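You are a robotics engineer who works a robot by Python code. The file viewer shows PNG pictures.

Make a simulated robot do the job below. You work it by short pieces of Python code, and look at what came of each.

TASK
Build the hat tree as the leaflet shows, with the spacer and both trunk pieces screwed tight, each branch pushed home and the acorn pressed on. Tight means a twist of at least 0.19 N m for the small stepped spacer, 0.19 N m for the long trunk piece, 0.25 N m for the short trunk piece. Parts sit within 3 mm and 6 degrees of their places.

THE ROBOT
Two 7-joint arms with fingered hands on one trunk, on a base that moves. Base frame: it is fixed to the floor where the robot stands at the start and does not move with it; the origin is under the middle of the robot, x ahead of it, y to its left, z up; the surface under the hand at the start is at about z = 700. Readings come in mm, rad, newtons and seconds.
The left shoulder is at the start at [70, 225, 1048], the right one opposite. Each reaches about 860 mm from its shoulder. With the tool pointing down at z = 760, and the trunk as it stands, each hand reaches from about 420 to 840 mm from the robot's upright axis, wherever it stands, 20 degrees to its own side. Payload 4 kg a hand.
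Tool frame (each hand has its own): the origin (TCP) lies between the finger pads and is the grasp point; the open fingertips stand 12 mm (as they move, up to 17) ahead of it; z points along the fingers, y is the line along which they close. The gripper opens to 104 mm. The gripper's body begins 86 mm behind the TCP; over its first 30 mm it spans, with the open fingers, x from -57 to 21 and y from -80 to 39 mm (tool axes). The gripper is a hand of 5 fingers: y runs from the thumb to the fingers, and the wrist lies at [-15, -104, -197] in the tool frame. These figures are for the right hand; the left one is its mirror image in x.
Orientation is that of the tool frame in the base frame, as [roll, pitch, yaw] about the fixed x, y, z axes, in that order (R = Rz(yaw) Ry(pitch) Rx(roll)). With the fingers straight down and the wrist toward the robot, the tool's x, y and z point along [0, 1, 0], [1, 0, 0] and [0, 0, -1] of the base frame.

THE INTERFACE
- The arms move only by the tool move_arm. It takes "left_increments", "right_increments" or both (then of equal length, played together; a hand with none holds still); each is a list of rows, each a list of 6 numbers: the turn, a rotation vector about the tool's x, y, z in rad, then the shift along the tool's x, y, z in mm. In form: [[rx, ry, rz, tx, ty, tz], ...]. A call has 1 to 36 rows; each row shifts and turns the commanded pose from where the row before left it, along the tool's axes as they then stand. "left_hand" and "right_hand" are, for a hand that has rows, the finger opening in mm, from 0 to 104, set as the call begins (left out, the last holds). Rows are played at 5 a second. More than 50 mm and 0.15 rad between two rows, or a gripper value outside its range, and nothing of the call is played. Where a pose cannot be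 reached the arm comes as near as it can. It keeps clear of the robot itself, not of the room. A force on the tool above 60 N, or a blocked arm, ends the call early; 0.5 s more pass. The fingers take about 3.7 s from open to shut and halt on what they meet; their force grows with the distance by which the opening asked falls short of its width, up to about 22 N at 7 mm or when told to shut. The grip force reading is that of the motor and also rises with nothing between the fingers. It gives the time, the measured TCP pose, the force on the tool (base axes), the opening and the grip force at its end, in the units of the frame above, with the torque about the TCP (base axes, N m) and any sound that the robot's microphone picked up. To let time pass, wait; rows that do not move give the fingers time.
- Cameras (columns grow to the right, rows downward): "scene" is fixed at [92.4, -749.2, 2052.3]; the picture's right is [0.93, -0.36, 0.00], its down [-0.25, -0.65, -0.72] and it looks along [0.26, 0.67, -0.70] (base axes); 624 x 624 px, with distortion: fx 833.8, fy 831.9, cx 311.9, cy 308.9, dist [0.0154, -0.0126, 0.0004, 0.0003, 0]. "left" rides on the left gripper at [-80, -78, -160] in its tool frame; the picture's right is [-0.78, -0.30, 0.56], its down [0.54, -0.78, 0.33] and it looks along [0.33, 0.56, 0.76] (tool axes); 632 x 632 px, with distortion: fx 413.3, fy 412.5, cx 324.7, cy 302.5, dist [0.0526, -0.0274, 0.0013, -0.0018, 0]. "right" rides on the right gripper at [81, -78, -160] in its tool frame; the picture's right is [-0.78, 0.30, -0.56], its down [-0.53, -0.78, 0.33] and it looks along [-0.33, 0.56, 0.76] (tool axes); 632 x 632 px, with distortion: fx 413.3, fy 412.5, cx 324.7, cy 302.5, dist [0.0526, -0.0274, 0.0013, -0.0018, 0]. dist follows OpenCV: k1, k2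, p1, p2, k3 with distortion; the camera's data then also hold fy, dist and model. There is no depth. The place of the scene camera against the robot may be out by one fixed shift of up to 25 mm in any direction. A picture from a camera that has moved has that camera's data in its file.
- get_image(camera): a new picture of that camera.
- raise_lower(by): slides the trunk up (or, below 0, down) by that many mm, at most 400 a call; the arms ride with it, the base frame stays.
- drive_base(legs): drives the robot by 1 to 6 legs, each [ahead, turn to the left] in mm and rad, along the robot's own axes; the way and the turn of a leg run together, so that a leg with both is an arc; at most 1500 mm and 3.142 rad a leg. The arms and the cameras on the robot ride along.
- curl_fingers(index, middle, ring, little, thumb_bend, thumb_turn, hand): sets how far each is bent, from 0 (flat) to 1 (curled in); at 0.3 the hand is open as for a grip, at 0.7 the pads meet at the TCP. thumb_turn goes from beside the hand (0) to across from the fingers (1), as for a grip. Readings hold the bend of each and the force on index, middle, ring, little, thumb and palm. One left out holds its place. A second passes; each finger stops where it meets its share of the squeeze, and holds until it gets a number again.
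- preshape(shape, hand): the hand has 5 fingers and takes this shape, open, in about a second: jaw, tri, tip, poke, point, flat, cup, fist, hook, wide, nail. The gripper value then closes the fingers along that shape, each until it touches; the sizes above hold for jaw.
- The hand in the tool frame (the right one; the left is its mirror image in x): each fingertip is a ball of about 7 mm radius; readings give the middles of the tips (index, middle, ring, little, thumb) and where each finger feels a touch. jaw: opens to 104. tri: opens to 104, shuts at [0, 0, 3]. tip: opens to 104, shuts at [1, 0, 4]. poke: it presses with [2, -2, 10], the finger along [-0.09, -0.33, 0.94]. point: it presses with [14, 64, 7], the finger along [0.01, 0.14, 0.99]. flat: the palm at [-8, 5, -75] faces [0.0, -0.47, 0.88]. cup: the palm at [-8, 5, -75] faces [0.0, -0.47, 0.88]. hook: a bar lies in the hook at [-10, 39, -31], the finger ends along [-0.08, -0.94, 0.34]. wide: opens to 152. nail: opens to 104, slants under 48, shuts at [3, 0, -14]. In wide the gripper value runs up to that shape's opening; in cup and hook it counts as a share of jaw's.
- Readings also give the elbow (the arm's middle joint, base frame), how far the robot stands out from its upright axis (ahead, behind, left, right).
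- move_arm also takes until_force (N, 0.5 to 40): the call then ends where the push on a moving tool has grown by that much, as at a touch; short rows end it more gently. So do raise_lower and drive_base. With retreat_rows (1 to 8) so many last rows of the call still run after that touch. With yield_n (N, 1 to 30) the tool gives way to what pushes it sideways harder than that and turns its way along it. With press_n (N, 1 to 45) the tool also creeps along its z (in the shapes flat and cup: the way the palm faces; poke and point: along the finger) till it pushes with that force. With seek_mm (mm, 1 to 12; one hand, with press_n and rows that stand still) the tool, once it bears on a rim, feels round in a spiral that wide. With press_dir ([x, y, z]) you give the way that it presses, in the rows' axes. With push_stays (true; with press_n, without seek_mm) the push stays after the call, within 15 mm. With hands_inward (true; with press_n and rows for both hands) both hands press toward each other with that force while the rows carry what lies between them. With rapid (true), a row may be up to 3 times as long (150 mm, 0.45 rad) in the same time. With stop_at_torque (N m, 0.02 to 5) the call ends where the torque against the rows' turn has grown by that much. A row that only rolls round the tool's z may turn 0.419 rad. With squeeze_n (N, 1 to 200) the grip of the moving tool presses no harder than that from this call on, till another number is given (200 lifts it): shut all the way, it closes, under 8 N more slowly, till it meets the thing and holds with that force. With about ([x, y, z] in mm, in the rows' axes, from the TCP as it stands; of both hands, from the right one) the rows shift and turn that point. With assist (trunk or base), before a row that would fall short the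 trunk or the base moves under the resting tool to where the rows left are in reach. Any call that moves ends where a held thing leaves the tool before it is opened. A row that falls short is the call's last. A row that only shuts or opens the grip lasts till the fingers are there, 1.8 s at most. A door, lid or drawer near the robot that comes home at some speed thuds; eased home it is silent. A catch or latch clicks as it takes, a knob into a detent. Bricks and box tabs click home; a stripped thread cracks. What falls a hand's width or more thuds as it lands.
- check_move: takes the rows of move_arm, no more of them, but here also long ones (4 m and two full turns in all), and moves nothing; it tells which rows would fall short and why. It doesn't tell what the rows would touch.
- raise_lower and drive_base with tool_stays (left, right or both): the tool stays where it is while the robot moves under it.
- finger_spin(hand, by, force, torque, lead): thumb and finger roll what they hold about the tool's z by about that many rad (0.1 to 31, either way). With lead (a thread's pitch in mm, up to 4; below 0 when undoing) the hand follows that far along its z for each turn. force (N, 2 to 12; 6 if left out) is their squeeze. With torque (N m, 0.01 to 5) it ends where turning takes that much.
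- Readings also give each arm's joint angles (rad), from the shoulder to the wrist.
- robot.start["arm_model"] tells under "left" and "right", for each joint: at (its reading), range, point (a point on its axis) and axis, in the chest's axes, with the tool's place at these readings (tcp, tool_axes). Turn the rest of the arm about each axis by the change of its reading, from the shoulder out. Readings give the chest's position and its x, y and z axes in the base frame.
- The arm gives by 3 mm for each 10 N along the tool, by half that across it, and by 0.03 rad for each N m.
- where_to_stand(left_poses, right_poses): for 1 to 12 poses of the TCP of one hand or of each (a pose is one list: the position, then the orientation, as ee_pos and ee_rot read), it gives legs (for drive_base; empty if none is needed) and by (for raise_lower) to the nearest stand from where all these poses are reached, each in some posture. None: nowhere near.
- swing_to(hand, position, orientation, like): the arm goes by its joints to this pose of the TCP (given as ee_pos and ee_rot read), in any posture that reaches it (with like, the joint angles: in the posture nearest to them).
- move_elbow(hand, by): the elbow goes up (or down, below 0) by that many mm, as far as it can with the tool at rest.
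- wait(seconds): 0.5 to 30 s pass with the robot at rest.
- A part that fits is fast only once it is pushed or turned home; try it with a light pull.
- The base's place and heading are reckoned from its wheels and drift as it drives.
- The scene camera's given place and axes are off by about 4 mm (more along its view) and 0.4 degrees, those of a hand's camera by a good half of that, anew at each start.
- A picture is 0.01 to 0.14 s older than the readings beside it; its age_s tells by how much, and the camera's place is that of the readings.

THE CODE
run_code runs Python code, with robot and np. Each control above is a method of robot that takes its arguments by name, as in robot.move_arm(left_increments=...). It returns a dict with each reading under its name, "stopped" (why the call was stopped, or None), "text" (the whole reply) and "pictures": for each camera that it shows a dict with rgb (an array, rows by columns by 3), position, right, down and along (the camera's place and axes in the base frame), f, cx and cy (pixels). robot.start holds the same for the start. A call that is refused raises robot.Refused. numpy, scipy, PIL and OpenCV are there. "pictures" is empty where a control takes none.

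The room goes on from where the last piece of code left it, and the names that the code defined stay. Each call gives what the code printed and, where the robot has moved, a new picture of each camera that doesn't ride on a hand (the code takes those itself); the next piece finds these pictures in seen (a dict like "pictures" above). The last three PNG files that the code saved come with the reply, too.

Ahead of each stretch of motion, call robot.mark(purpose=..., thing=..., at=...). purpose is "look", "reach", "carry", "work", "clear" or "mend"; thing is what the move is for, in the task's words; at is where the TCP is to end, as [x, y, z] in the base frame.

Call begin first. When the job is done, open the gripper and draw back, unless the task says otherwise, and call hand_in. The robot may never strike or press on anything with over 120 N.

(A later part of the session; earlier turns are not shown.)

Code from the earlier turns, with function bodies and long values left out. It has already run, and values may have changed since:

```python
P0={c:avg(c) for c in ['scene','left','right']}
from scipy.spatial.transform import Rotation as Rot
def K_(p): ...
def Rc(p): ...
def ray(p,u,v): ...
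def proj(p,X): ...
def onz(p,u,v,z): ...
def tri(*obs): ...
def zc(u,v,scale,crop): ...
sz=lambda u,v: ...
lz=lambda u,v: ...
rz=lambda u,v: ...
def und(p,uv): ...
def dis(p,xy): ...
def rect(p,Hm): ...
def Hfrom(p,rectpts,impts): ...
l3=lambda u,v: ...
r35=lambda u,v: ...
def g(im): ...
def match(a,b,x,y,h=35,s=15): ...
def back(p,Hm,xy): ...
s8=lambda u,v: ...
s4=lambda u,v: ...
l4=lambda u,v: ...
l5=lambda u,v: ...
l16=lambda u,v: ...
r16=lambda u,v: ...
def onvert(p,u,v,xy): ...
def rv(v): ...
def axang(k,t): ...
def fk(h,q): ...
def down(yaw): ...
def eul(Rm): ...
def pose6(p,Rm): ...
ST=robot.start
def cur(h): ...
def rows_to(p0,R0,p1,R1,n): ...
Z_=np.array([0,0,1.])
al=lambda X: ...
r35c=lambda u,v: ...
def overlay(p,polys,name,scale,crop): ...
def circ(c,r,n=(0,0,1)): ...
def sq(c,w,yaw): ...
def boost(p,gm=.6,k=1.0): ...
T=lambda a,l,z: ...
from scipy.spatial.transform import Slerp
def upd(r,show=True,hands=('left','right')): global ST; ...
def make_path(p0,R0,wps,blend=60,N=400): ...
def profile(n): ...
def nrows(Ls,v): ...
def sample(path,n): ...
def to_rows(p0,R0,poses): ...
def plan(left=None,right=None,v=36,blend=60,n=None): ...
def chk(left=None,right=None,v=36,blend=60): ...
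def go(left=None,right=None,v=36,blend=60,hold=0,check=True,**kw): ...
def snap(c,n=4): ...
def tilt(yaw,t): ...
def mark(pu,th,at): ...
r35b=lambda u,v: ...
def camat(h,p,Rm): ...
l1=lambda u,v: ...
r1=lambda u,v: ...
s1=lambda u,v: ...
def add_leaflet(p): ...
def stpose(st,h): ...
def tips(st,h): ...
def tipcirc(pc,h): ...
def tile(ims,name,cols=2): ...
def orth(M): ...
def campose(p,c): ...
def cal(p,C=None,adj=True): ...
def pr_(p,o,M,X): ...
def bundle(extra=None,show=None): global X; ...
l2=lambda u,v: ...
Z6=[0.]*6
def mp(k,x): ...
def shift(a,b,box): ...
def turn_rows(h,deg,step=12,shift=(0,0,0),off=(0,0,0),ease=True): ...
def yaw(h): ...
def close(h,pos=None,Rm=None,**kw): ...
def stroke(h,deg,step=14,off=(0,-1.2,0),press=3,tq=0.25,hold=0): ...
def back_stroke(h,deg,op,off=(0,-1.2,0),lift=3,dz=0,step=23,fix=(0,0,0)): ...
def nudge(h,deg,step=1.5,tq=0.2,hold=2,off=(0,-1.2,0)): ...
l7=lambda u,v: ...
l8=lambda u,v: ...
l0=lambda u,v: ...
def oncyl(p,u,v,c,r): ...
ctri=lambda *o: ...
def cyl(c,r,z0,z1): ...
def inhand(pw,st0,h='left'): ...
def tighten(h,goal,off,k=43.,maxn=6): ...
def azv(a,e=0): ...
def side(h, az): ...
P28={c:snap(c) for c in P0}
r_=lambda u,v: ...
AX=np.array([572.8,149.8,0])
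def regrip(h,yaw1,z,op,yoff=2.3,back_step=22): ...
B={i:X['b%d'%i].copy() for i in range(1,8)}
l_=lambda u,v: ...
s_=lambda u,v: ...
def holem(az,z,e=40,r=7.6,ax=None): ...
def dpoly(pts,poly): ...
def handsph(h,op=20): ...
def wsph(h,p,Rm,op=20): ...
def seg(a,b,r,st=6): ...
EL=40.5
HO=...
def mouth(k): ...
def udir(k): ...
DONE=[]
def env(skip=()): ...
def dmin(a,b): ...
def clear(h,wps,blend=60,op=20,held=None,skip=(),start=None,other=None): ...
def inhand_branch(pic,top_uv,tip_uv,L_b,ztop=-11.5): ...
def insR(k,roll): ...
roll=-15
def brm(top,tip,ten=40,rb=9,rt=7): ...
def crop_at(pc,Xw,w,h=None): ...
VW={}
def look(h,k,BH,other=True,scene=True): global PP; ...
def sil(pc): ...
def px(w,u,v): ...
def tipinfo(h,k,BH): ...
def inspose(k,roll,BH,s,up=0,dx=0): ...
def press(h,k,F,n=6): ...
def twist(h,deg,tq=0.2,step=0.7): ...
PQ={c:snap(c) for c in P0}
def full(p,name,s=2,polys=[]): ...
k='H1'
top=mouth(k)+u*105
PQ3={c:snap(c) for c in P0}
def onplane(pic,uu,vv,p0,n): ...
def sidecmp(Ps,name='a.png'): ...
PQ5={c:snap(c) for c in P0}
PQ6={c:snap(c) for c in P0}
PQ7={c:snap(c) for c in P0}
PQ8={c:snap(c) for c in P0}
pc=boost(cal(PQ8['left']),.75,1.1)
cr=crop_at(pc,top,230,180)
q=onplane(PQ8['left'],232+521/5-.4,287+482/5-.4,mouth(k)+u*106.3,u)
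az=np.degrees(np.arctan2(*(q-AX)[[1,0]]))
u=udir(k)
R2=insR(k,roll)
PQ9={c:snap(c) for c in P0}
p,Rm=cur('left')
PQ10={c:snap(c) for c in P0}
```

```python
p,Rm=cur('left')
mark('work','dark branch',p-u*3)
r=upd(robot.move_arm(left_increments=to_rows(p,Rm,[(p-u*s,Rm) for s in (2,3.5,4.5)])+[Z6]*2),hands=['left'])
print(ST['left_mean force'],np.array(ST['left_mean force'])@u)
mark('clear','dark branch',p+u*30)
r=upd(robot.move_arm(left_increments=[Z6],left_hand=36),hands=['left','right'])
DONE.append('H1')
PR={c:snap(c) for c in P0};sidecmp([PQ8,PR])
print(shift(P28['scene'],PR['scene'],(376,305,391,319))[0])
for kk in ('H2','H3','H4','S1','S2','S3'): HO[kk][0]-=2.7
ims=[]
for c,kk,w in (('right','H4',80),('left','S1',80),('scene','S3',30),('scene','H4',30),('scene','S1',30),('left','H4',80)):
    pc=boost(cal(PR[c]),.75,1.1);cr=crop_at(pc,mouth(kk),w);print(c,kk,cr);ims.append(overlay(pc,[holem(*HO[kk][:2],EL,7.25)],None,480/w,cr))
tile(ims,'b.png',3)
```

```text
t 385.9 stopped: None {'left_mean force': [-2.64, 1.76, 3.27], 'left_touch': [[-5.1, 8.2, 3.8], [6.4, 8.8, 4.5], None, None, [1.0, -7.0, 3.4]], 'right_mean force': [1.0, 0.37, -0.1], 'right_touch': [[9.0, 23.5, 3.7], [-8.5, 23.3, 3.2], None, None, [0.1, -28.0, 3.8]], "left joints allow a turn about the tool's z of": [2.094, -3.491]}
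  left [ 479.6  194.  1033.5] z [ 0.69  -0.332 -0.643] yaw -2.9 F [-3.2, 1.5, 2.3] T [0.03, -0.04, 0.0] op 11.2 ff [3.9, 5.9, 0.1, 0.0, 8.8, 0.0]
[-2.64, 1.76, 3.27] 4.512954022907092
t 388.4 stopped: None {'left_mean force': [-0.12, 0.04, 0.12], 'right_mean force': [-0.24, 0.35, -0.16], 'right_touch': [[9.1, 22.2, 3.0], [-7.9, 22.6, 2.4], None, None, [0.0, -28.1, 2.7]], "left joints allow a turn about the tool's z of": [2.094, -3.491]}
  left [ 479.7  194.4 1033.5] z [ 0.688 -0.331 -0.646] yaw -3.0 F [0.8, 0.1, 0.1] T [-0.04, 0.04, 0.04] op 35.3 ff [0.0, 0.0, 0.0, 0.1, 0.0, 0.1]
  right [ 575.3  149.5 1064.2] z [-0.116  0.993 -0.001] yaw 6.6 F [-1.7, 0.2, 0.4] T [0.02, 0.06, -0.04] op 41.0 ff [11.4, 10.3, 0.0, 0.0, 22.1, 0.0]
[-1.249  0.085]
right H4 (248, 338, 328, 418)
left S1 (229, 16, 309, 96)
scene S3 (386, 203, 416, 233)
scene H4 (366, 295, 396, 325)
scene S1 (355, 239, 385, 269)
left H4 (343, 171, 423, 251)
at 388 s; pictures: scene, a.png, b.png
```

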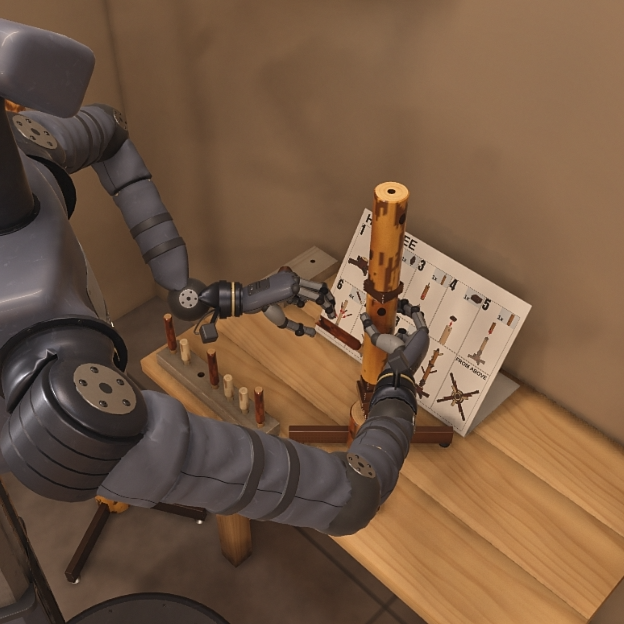

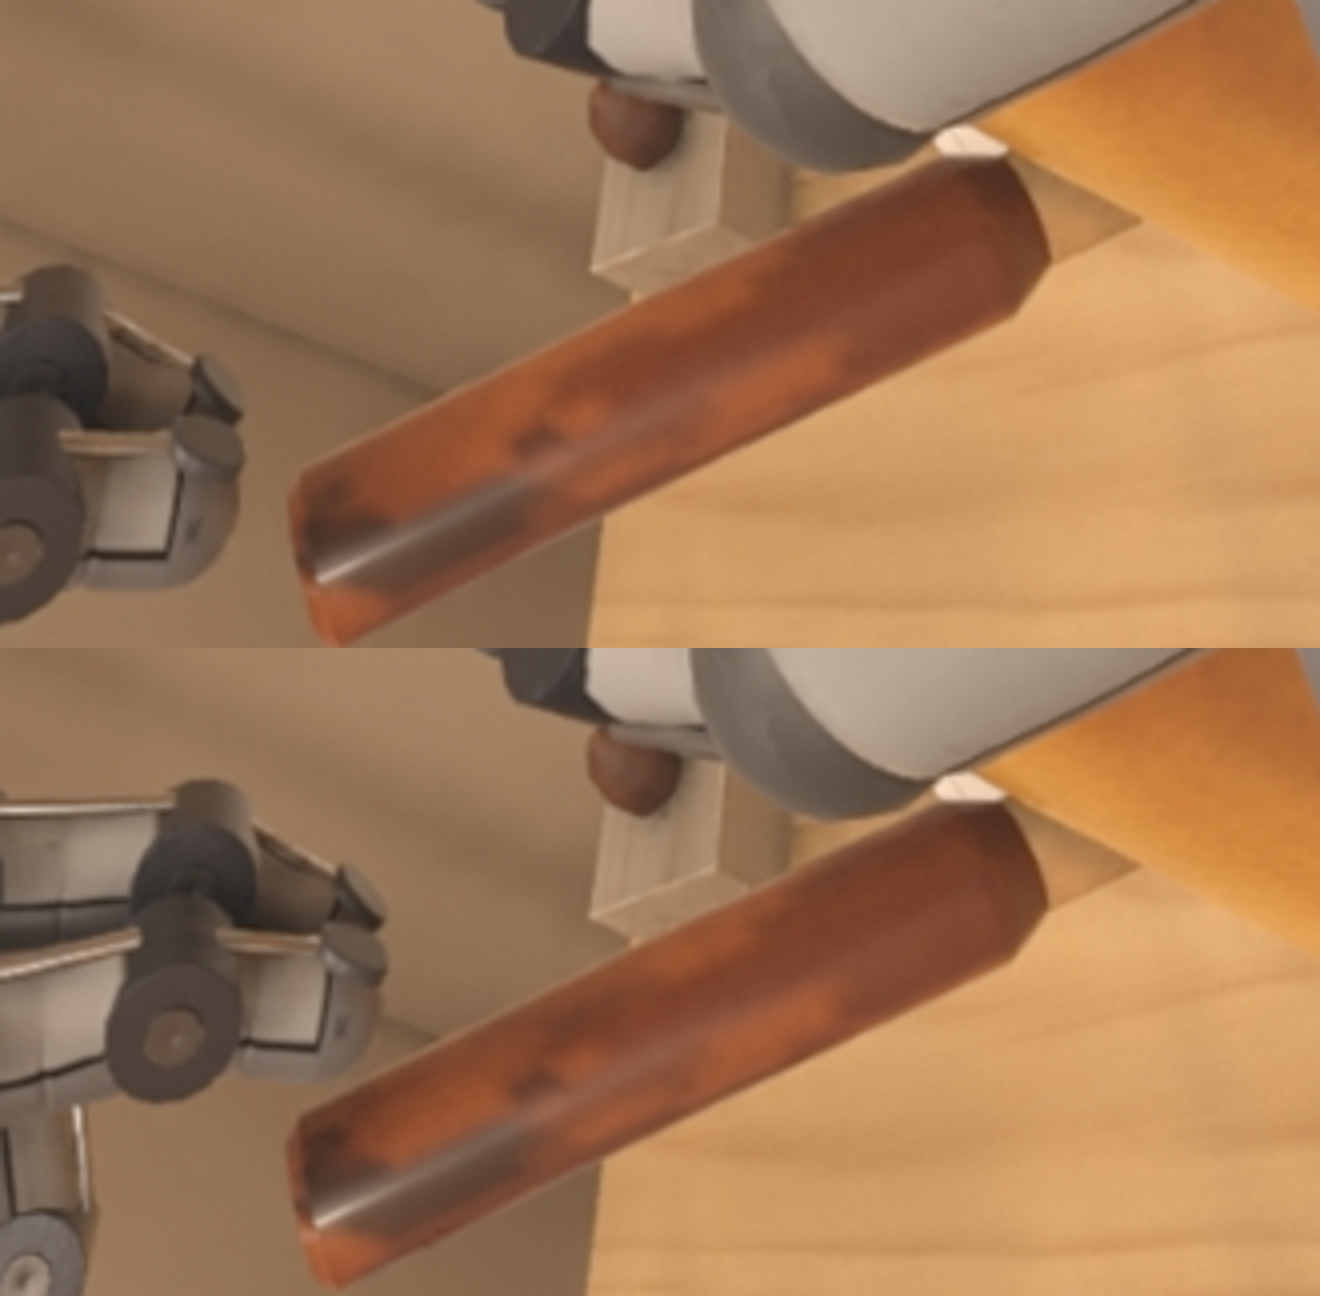

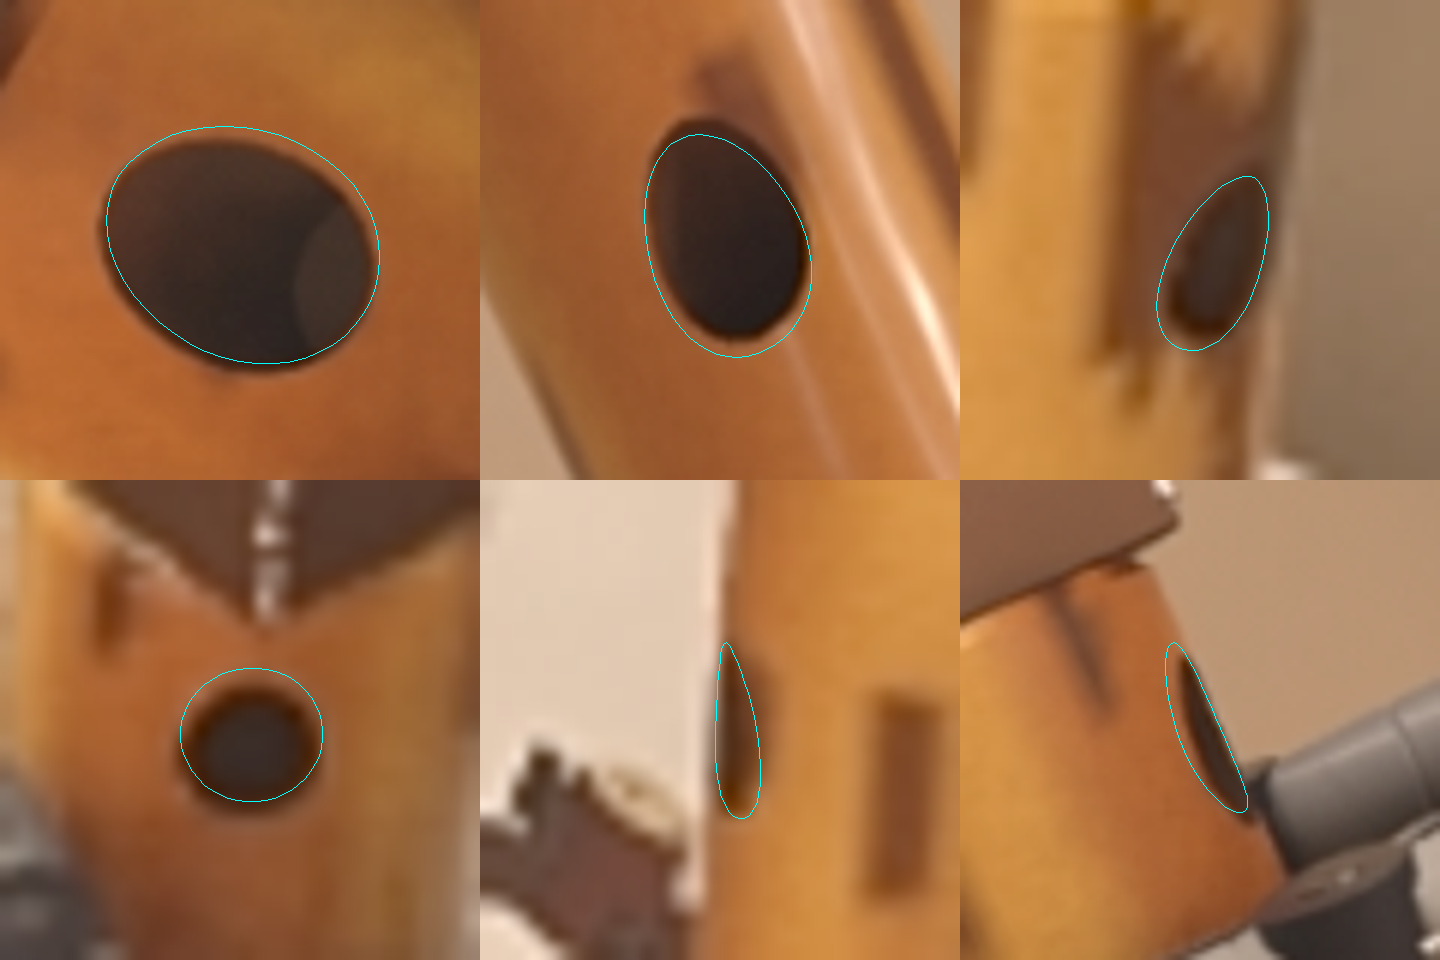

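```python
print(B)
p,Rm=cur('left');Rp=down(23.5);b=np.array(B[1])
wp=[(p+u*35,Rm),(b+[25,-25,110],Rp),(b+Z_*30,Rp)]
chk(left=wp);clear('left',wp,op=36)
BH0=(np.array([0,0,-12.]),np.array([0,0,123.]))
def reach(h,poses):
    t=robot.check_move(**{h+'_increments':to_rows(*cur(h),poses)})['text'];return ' | '.join(x for x in t.split('\n') if 'fingertips at' not in x)
for ro in (-120,-90,-60,-30,0,30,60,90,120):
    a=inspose('H3',ro,BH0,28);c=inspose('H3',ro,BH0,-31)
    print(ro,'wrist',a[0]+a[1]@[15,-104,-197],'cam',a[0]+a[1]@[-80,-78,-160]);print('   ',reach('left',[(b+Z_*100,Rp),a,c])[:330]);clear('left',[c],start=a,op=30)
```

```text
{1: array([269.635, 499.438, 840.27 ]), 2: array([288.051, 457.314, 799.726]), 3: array([305.948, 415.516, 839.227]), 4: array([323.948, 372.905, 839.702]), 5: array([342.324, 331.284, 799.599]), 6: array([360.814, 288.632, 799.817]), 7: array([379.29 , 246.055, 839.738])}
16 rows: every row is in reach
clearance {'trunk': 50, 'collar': 65, 'H1': 9, 'other': 45}
-120 wrist [ 590.093  431.93  1305.671] cam [ 624.813  336.83  1334.317]
    every row is in reach
clearance {'trunk': 54, 'collar': 49, 'other': 67}
-90 wrist [ 598.301  466.634 1264.602] cam [ 586.001  373.927 1312.811]
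    every row is in reach
clearance {'trunk': 57, 'collar': 51, 'other': 64}
-60 wrist [ 630.977  487.747 1226.589] cam [ 571.921  415.37  1275.005]
    left hand would fall short: row 2, 3 (row 2: joint 1 at its end (1 is at the shoulder); short by 211.0 mm and 0.716 rad; another posture of the arm reaches the last pose; with assist the robot looks for a place from which the rows are in reach)
clearance {'trunk': 48, 'collar': 42, 'other': 64}
-30 wrist [ 679.364  489.611 1201.818] cam [ 586.348  450.056 1231.029]
    left hand would fall short: row 2, 3 (row 2: the arm is stretched; short by 63.0 mm and 0.262 rad; the last pose is in reach with the trunk moved by -200.0 mm; with assist the robot looks for a place from which the rows are in reach)
clearance {'trunk': 44, 'collar': 38, 'other': 63}
0 wrist [ 730.498  471.728 1196.926] cam [ 625.414  468.689 1192.667]
    left hand would fall short: row 2, 3 (row 2: the arm is stretched; short by 102.0 mm and 0.541 rad; no clear posture reaches the last pose from here; it does with the base 100.0 mm ahead and 0.0 to the left and the trunk moved by -150.0; with assist the robot looks for a place from which the rows are in reach)
clearance {'trunk': 45, 'collar': 39, 'other': 65, 'wall': 35}
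30 wrist [ 770.677  438.889 1213.224] cam [ 678.653  466.278 1170.197]
    left hand would fall short: row 2, 3 (row 2: joint 6 at its end (1 is at the shoulder); short by 128.0 mm and 0.803 rad; no clear posture reaches the last pose from here; it does with the base 200.0 mm ahead and 0.0 to the left; with assist the robot looks for a place from which the rows are in reach)
clearance {'trunk': 44, 'collar': 38, 'other': 69, 'wall': 11}
60 wrist [ 789.136  399.892 1246.345] cam [ 731.799  443.468 1169.64 ]
    left hand would fall short: row 2, 3 (row 2: joint 3, 6 at its end (1 is at the shoulder); short by 158.0 mm and 0.96 rad; no clear posture reaches the last pose from here; it does with the base 200.0 mm ahead and 0.0 to the left; with assist the robot looks for a place from which the rows are in reach)
clearance {'trunk': 48, 'collar': 42, 'wall': 10}
90 wrist [ 780.928  365.188 1287.414] cam [ 770.611  406.371 1191.146]
    left hand would fall short: row 2, 3 (row 2: joint 6 at its end (1 is at the shoulder); short by 114.0 mm and 0.593 rad; no clear posture reaches the last pose from here; it does with the base 200.0 mm ahead and 0.0 to the left; with assist the robot looks for a place from which the rows are in reach)
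clearance {'trunk': 57, 'collar': 51, 'other': 66, 'wall': 28}
120 wrist [ 748.252  344.075 1325.427] cam [ 784.69   364.927 1228.952]
    left hand would fall short: row 2, 3 (row 2: the arm is stretched; short by 62.0 mm and 0.262 rad; no clear posture reaches the last pose from here; it does with the base 100.0 mm ahead and 0.0 to the left; it does with the tool turned by [0.349, -0.332, 0.192] rad about the base axes; with assist the robot looks for a place fro
clearance {'trunk': 54, 'collar': 49, 'other': 64, 'wall': 33}
at 388 s; pictures: scene
```

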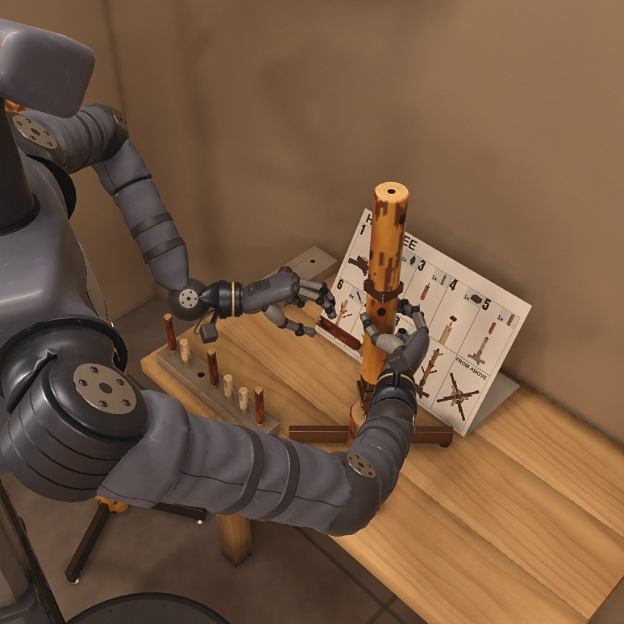

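```python
mark('reach','dark branch',b-Z_*12)
wp=[(p+u*40,Rm),(b+[20,-20,100],Rp),(b+Z_*22,Rp)]
go(left=wp,blend=[20,50])
def rlook(h,i):
    global PK
    PK={c:snap(c) for c in (h,'scene')};p,Rm=cur(h)
    pc=boost(cal(PK[h]),.75,1.1);cr=crop_at(pc,B[i]-Z_*25,230,180);VW['h']=(PK[h],5,cr)
    overlay(pc,[circ(B[i],7.3),B[i],circ(np.r_[B[i][:2],735],7),p],'h.png',5,cr);print('branch top in tool',Rm.T@(B[i]-p))
rlook('left',1)
```

```text
16 rows: every row is in reach
t 392.1 stopped: None {'right_touch': [[9.1, 23.2, 2.8], [-7.5, 23.5, 3.0], None, None, [1.2, -27.5, 3.1]], "left joints allow a turn about the tool's z of": [0.524, -4.189]}
  left [271.6 501.5 861.5] z [ 0.004  0.002 -1.   ] yaw 23.4 F [0.0, 1.1, -0.1] T [-0.01, 0.0, -0.01] op 35.4 ff [0.0, 0.0, 0.0, 0.0, 0.0, 0.0]
branch top in tool [-1.109 -2.721 21.218]
at 392 s; pictures: scene, h.png
```

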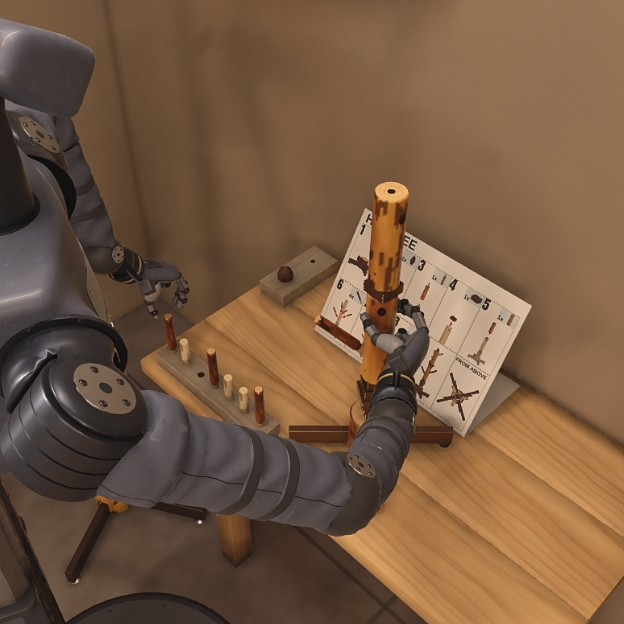

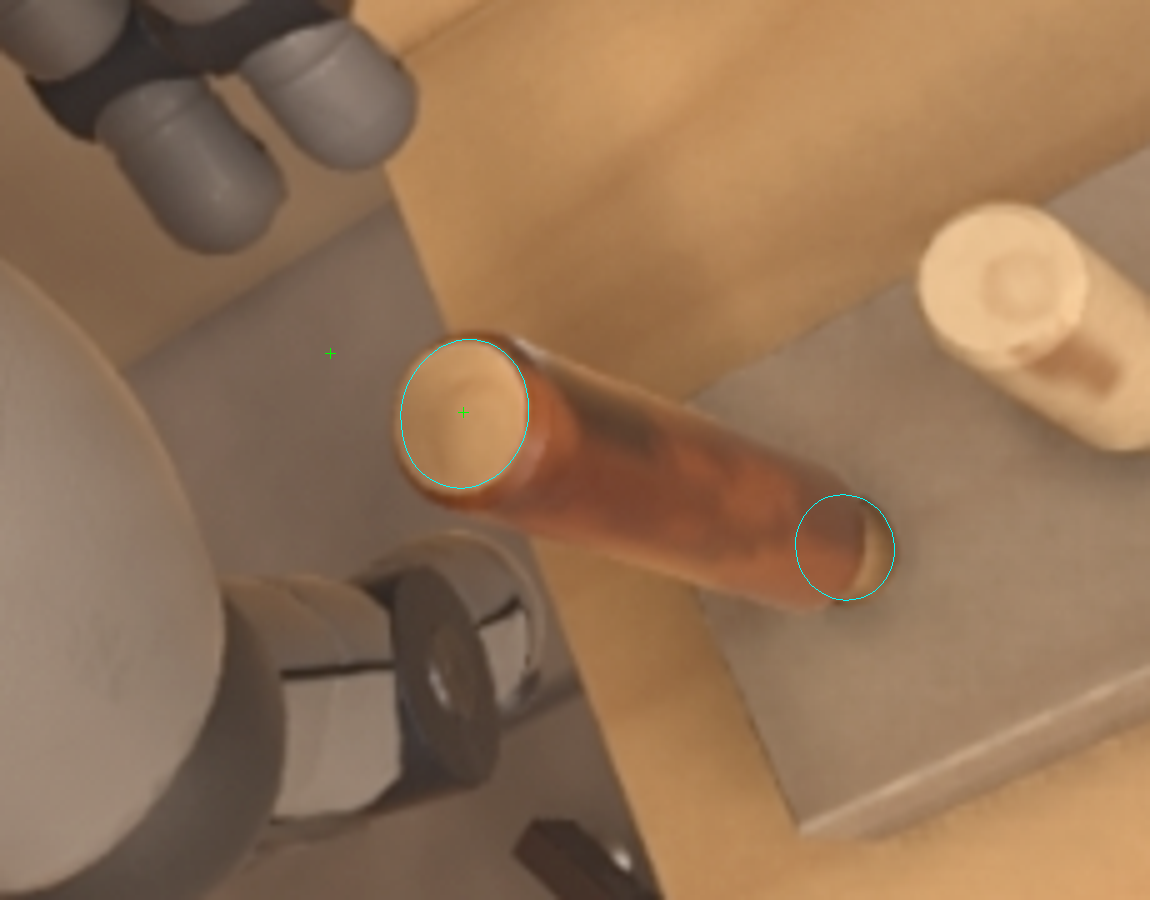

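```python
go(left=[(b+Z_*6,Rp),(b-Z_*12,Rp)],v=9,blend=6)
close('left',squeeze_n=11);print(ST['left_fingertips'],ST['left_grip_force'])
rlook('left',1)
k='H3';roll=-105;u=udir(k);p,Rm=cur('left')
a=inspose(k,roll,BH0,30)
mid=(np.array([440,450,1080.]),Slerp([0,1],Rot.from_matrix([Rm,a[1]]))(.5).as_matrix())
wp=[(p+Z_*75,Rm),mid,inspose(k,roll,BH0,60),a]
chk(left=wp,blend=[25,100,15]);clear('left',wp,[25,100,15],held=BH0)
```

```text
5 rows: every row is in reach
t 393.4 stopped: None {'right_touch': [[8.6, 22.9, 2.8], [-8.5, 22.4, 2.8], None, None, [0.7, -28.6, 2.8]], "left joints allow a turn about the tool's z of": [0.524, -4.014]}
  left [270.7 498.  828.3] z [-0.005  0.003 -1.   ] yaw 23.3 F [0.4, 0.4, 0.2] T [0.0, 0.0, 0.0] op 35.4 ff [0.1, 0.0, 0.0, 0.0, 0.1, 0.0]
t 395.5 stopped: None {'left_mean force': [-0.07, -0.06, 0.22], 'left_touch': [[-5.0, 5.7, 3.7], [5.7, 9.0, 4.2], None, None, [0.1, -7.4, 2.9]], 'right_mean force': [-0.43, 0.02, 0.15], 'right_touch': [[8.3, 22.4, 2.3], [-8.0, 23.2, 2.2], None, None, [0.2, -28.6, 3.8]], "left joints allow a turn about the tool's z of": [0.524, -4.014]}
  left [270.6 498.1 828.5] z [-0.005  0.003 -1.   ] yaw 23.3 F [0.2, 0.2, -0.2] T [0.0, -0.01, -0.01] op 11.1 ff [3.0, 4.6, 0.0, 0.0, 6.7, 0.1]
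[[-9.3, 9.1, 3.5], [9.1, 13.8, 4.2], [25.0, -6.7, -60.4], [36.3, -6.9, -67.4], [0.0, -14.1, 2.5]] 8.1
branch top in tool [  1.67   -0.398 -11.76 ]
21 rows: every row is in reach
clearance {'B-trunk': 19, 'B-collar': 38, 'B-other': 28}
at 396 s; pictures: scene, h.png
```

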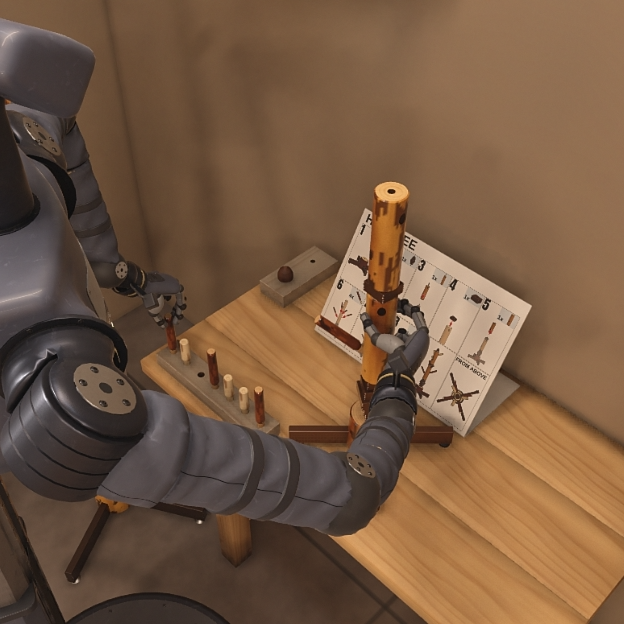

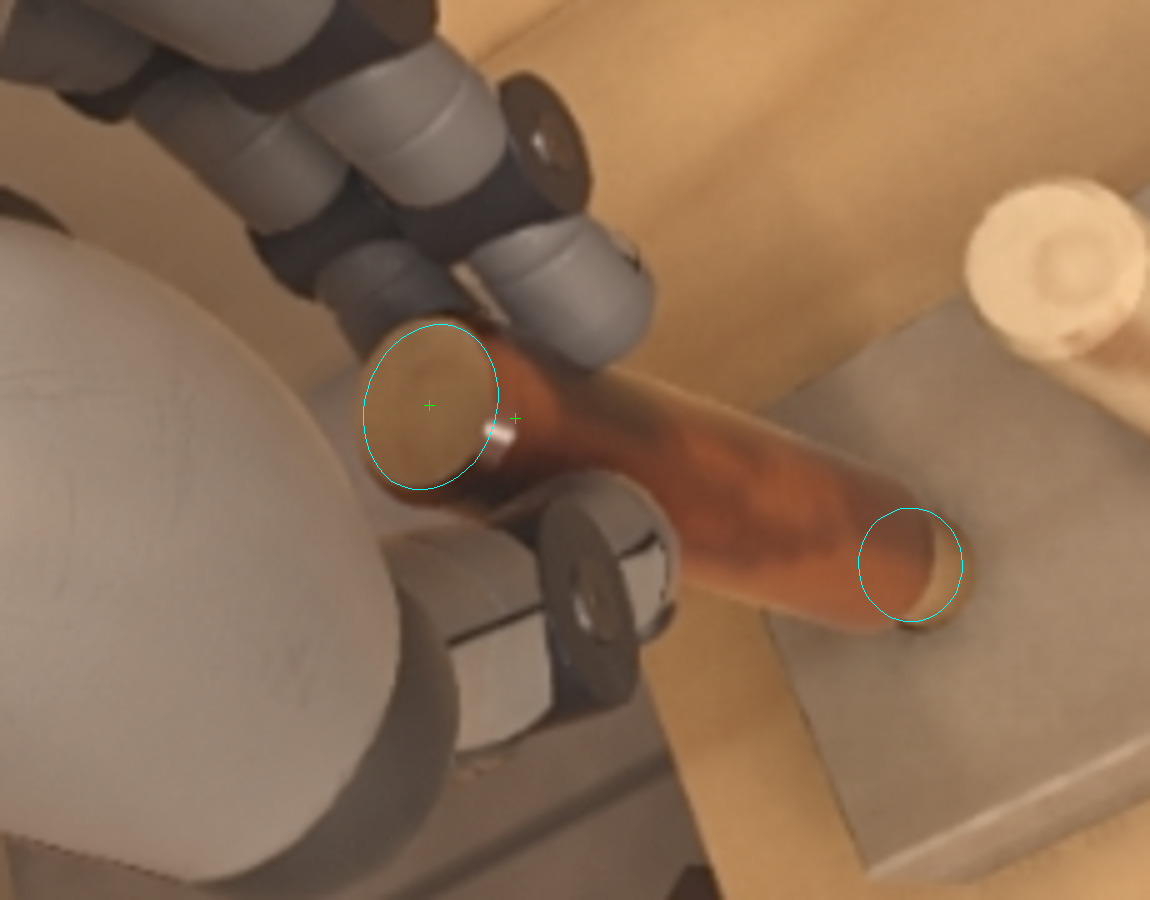

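```python
mark('carry','dark branch',inspose(k,roll,BH0,-30)[0])
go(left=wp,blend=[25,100,15],v=27)
print(ST['left_fingertips'],ST['left_joint angles'],ST['chest position'])
BH=(np.array([1.3,-.4,-11.7]),np.array([1.,0,123.3]))
look('left',k,BH)
```

```text
26 rows: every row is in reach
t 401.2 stopped: None {'left_touch': [[-5.1, 5.5, 2.5], [6.8, 9.1, 4.4], None, None, [1.6, -8.2, 2.9]], 'right_touch': [[9.1, 23.2, 2.9], [-9.1, 22.2, 3.2], None, None, [0.3, -27.8, 2.7]], "left joints allow a turn about the tool's z of": [0.524, -1.745]}
  left [ 629.9  279.4 1149.2] z [-0.302 -0.695 -0.653] yaw -13.6 F [-0.9, 1.4, -0.9] T [0.0, -0.01, -0.01] op 11.5 ff [2.2, 5.0, 0.1, 0.0, 6.7, 0.1]
[[-8.9, 9.4, 2.3], [9.1, 13.8, 4.2], [25.2, -4.2, -65.9], [36.8, -5.1, -69.9], [1.0, -14.2, 2.9]] [1.107, 0.833, -1.183, 0.955, 2.155, -1.072, -0.073] [0.5, 0.5, 1438.2]
tip s=29.0 lateral [ 0.27  -1.155] dir [ 0.006 -0.003]
at 401 s; pictures: scene, h.png, o.png
```

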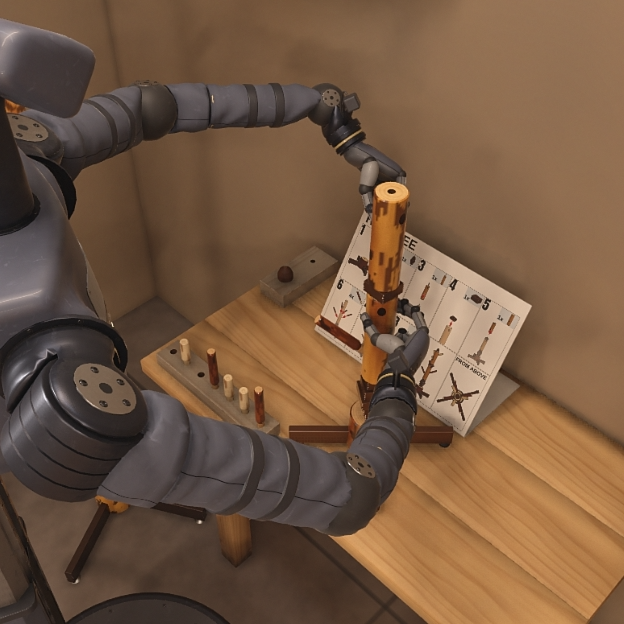

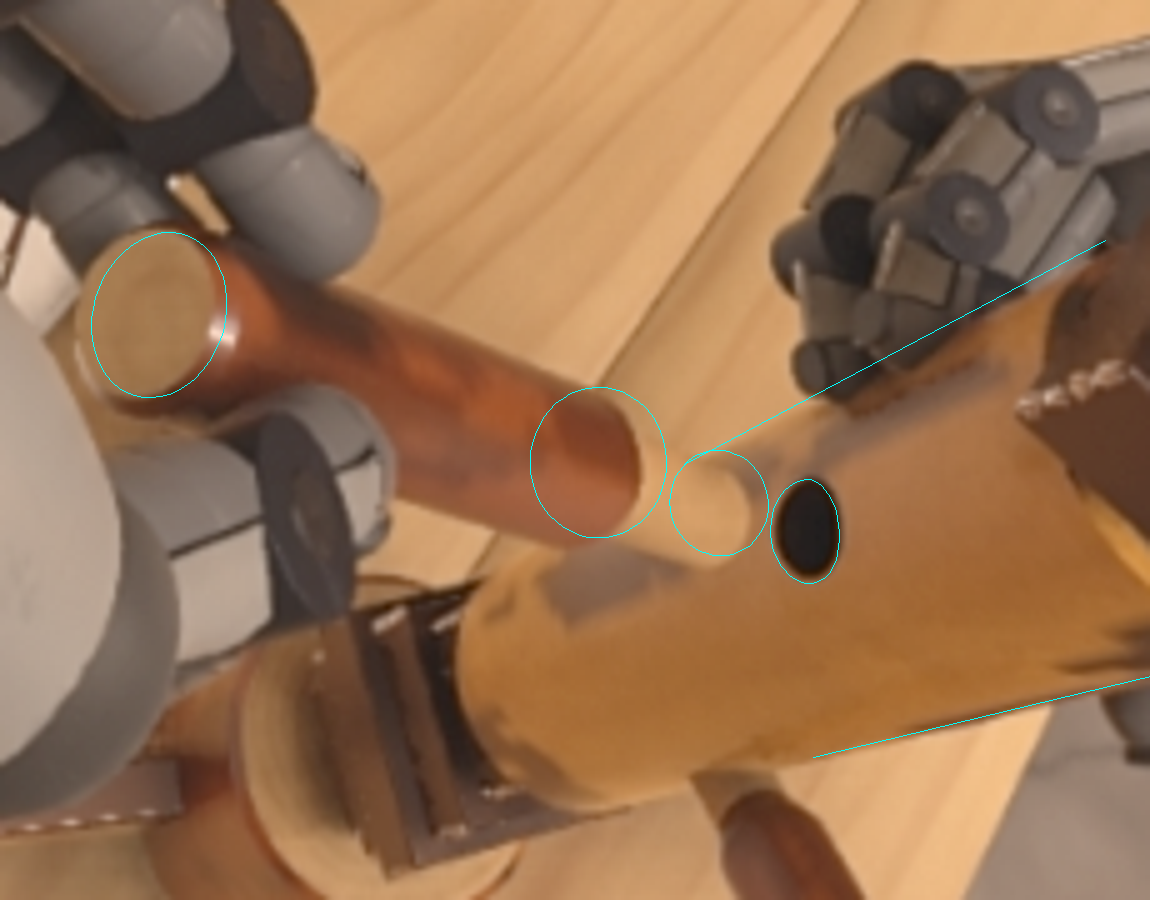

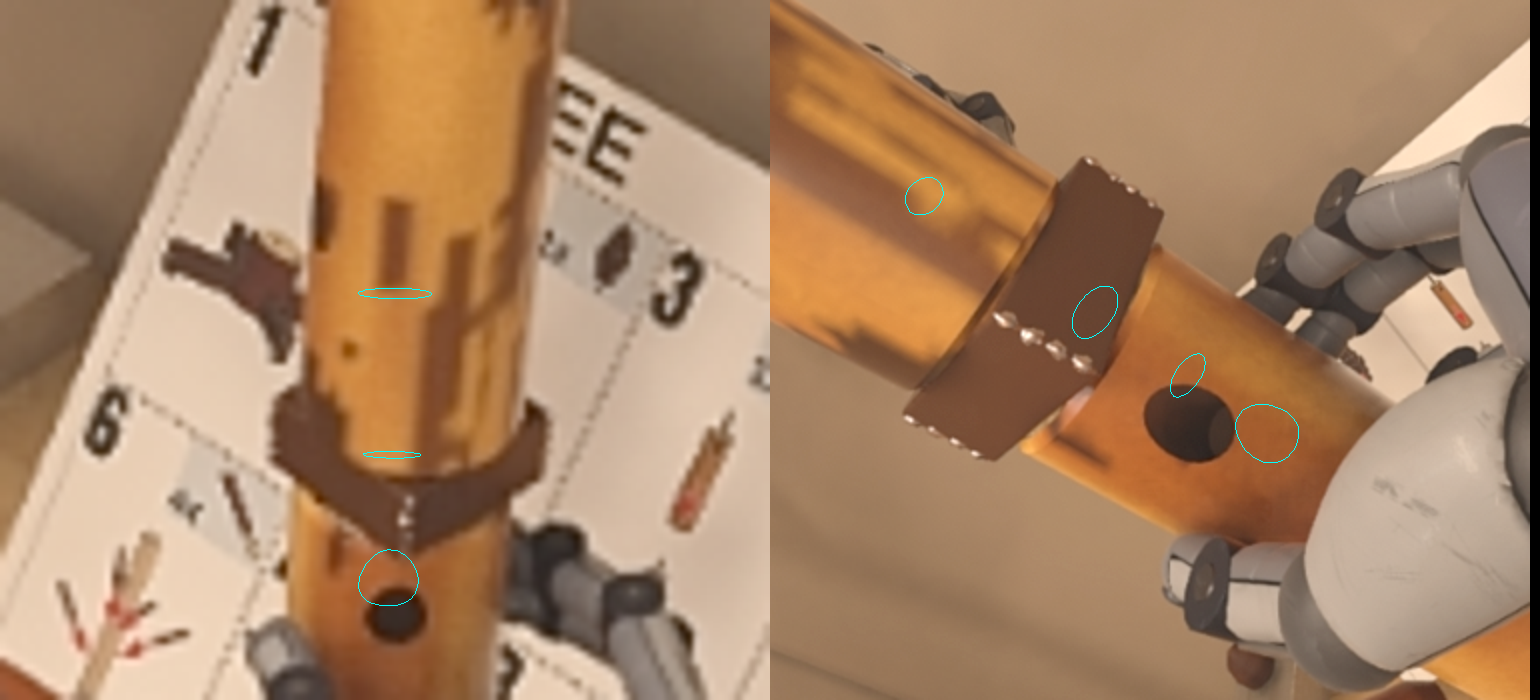

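```python
print(oncyl(*px('h',807,528),AX,26),HO[k])
BH=inhand_branch(PP['left'],px('h',154,313)[1:],px('h',705,516)[1:],135,-11.7);print(BH)
def zoomtip(h,k,BH,name='z.png',w=100,hh=70,s=12,gm=1.0,ten=40,rb=9):
    p,Rm=stpose(PP[h]['st'],h);m=brm(p+Rm@BH[0],p+Rm@BH[1],ten,rb)+[holem(*HO[k][:2],EL,7.25)]
    pc=cal(PP[h]);cr=crop_at(pc,(p+Rm@(BH[1]-[0,0,15])),w,hh);VW['z']=(PP[h],s,cr)
    a=pc['rgb'].astype(float);sub=a[cr[1]:cr[3],cr[0]:cr[2]].reshape(-1,3);lo=np.percentile(sub,8,0);hi=np.percentile(sub,99.5,0)
    pc=dict(pc);pc['rgb']=np.clip((a-lo)/(hi-lo)*235+10,0,255).astype('uint8');overlay(pc,m,name,s,cr)
zoomtip('left',k,BH)
full(PP['left'],'f.png',2,[holem(*HO['S2'][:2],EL,7.25),holem(*HO['H2'][:2],EL,7.25)])
```

```text
(66.1, 1051.0) [66.3, 1050, 135]
(array([  1.646,  -0.101, -11.7  ]), array([  3.972,  -0.359, 123.28 ]))
at 401 s; pictures: z.png, f.png
```

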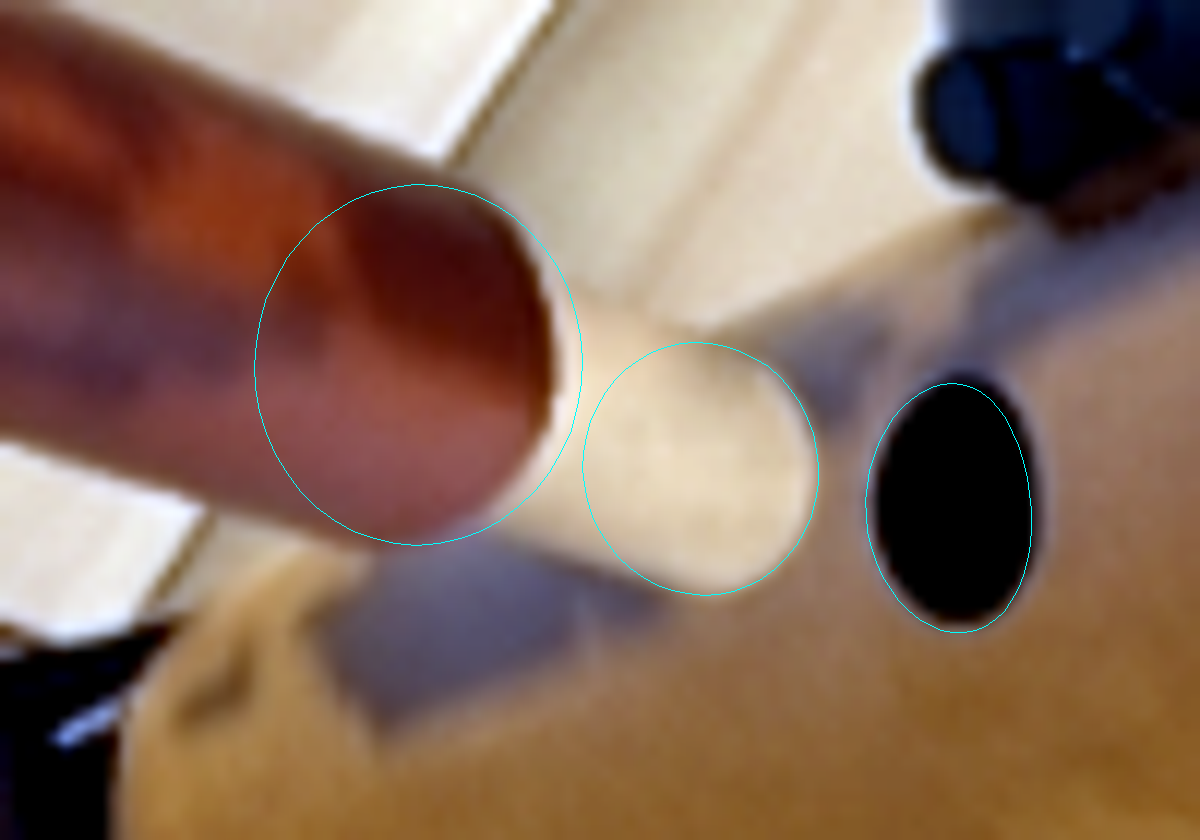

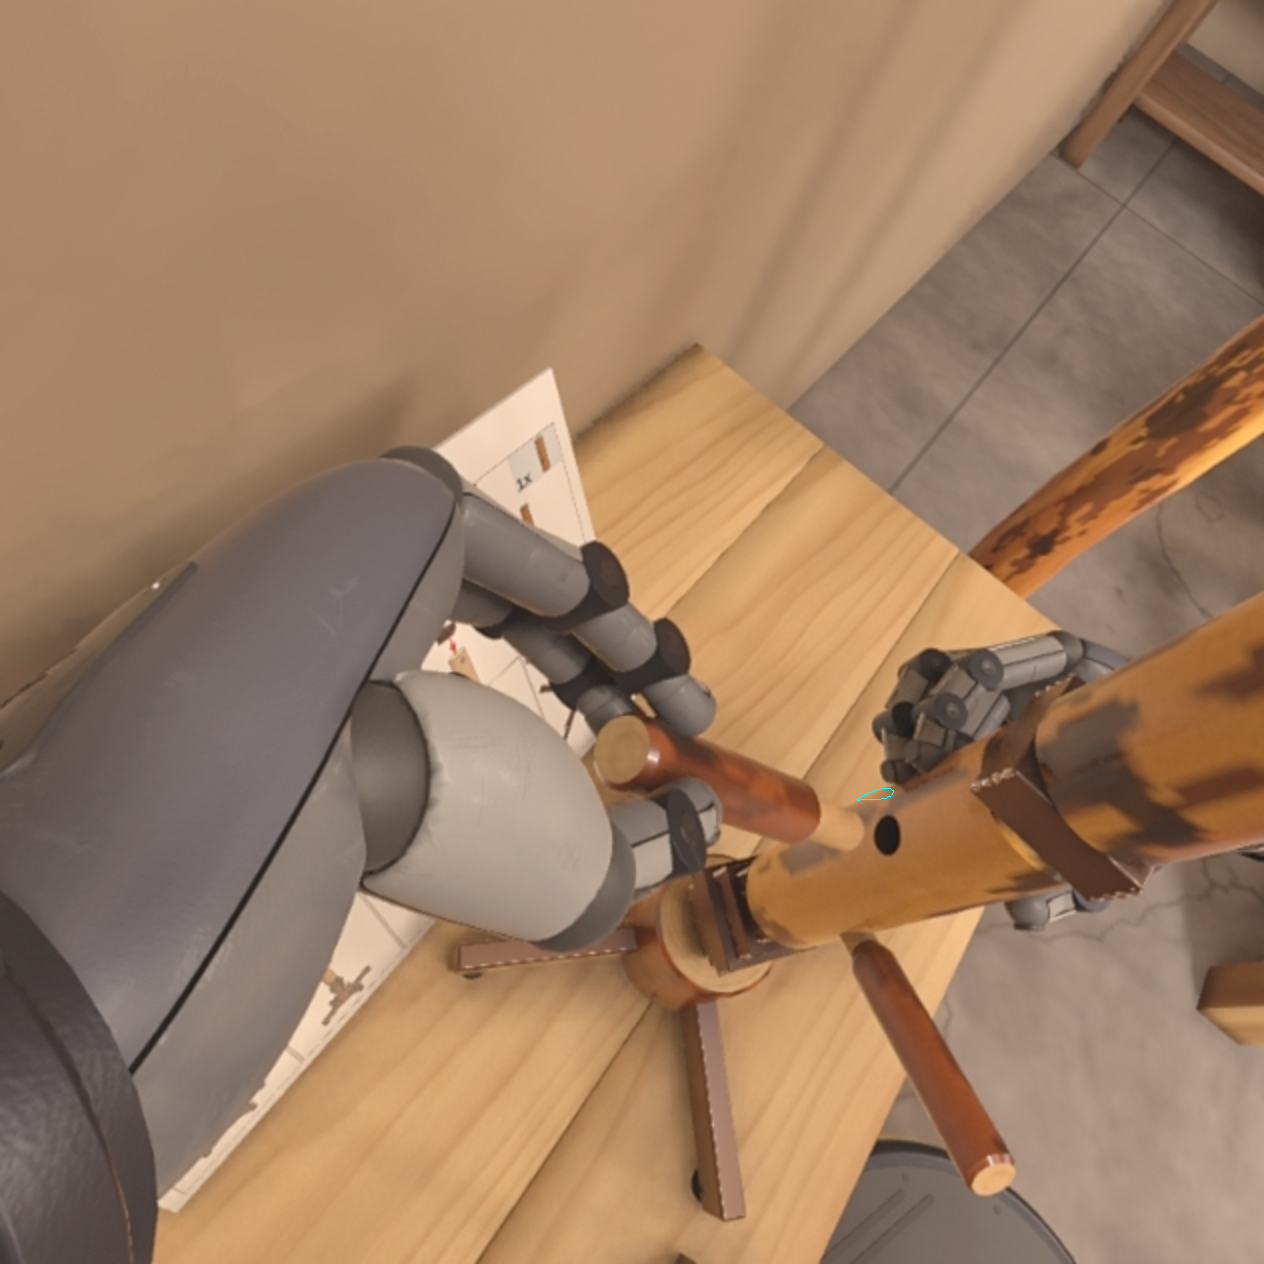

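```python
HO[k][:2]=[66.1,1051.0];u=udir(k)
go(left=[inspose(k,roll,BH,20,1.6),inspose(k,roll,BH,10,1.6)],v=5,blend=3)
look('left',k,BH,False,False);zoomtip('left',k,BH)
```

```text
5 rows: every row is in reach
t 402.4 stopped: None {'left_touch': [[-4.2, 5.7, 3.1], [7.0, 8.8, 4.1], None, None, [0.4, -8.0, 3.0]], 'right_touch': [[8.4, 22.0, 2.7], [-8.9, 23.6, 3.5], None, None, [0.1, -27.9, 3.0]], "left joints allow a turn about the tool's z of": [0.698, -1.745]}
  left [ 625.   265.3 1140.5] z [-0.31  -0.707 -0.635] yaw -14.4 F [-1.1, 0.3, -0.5] T [-0.03, -0.02, 0.03] op 11.5 ff [2.3, 5.0, 0.0, 0.0, 6.7, 0.0]
tip s=11.4 lateral [-0.041  1.177] dir [-0.003  0.002]
at 402 s; pictures: scene, h.png, z.png
```

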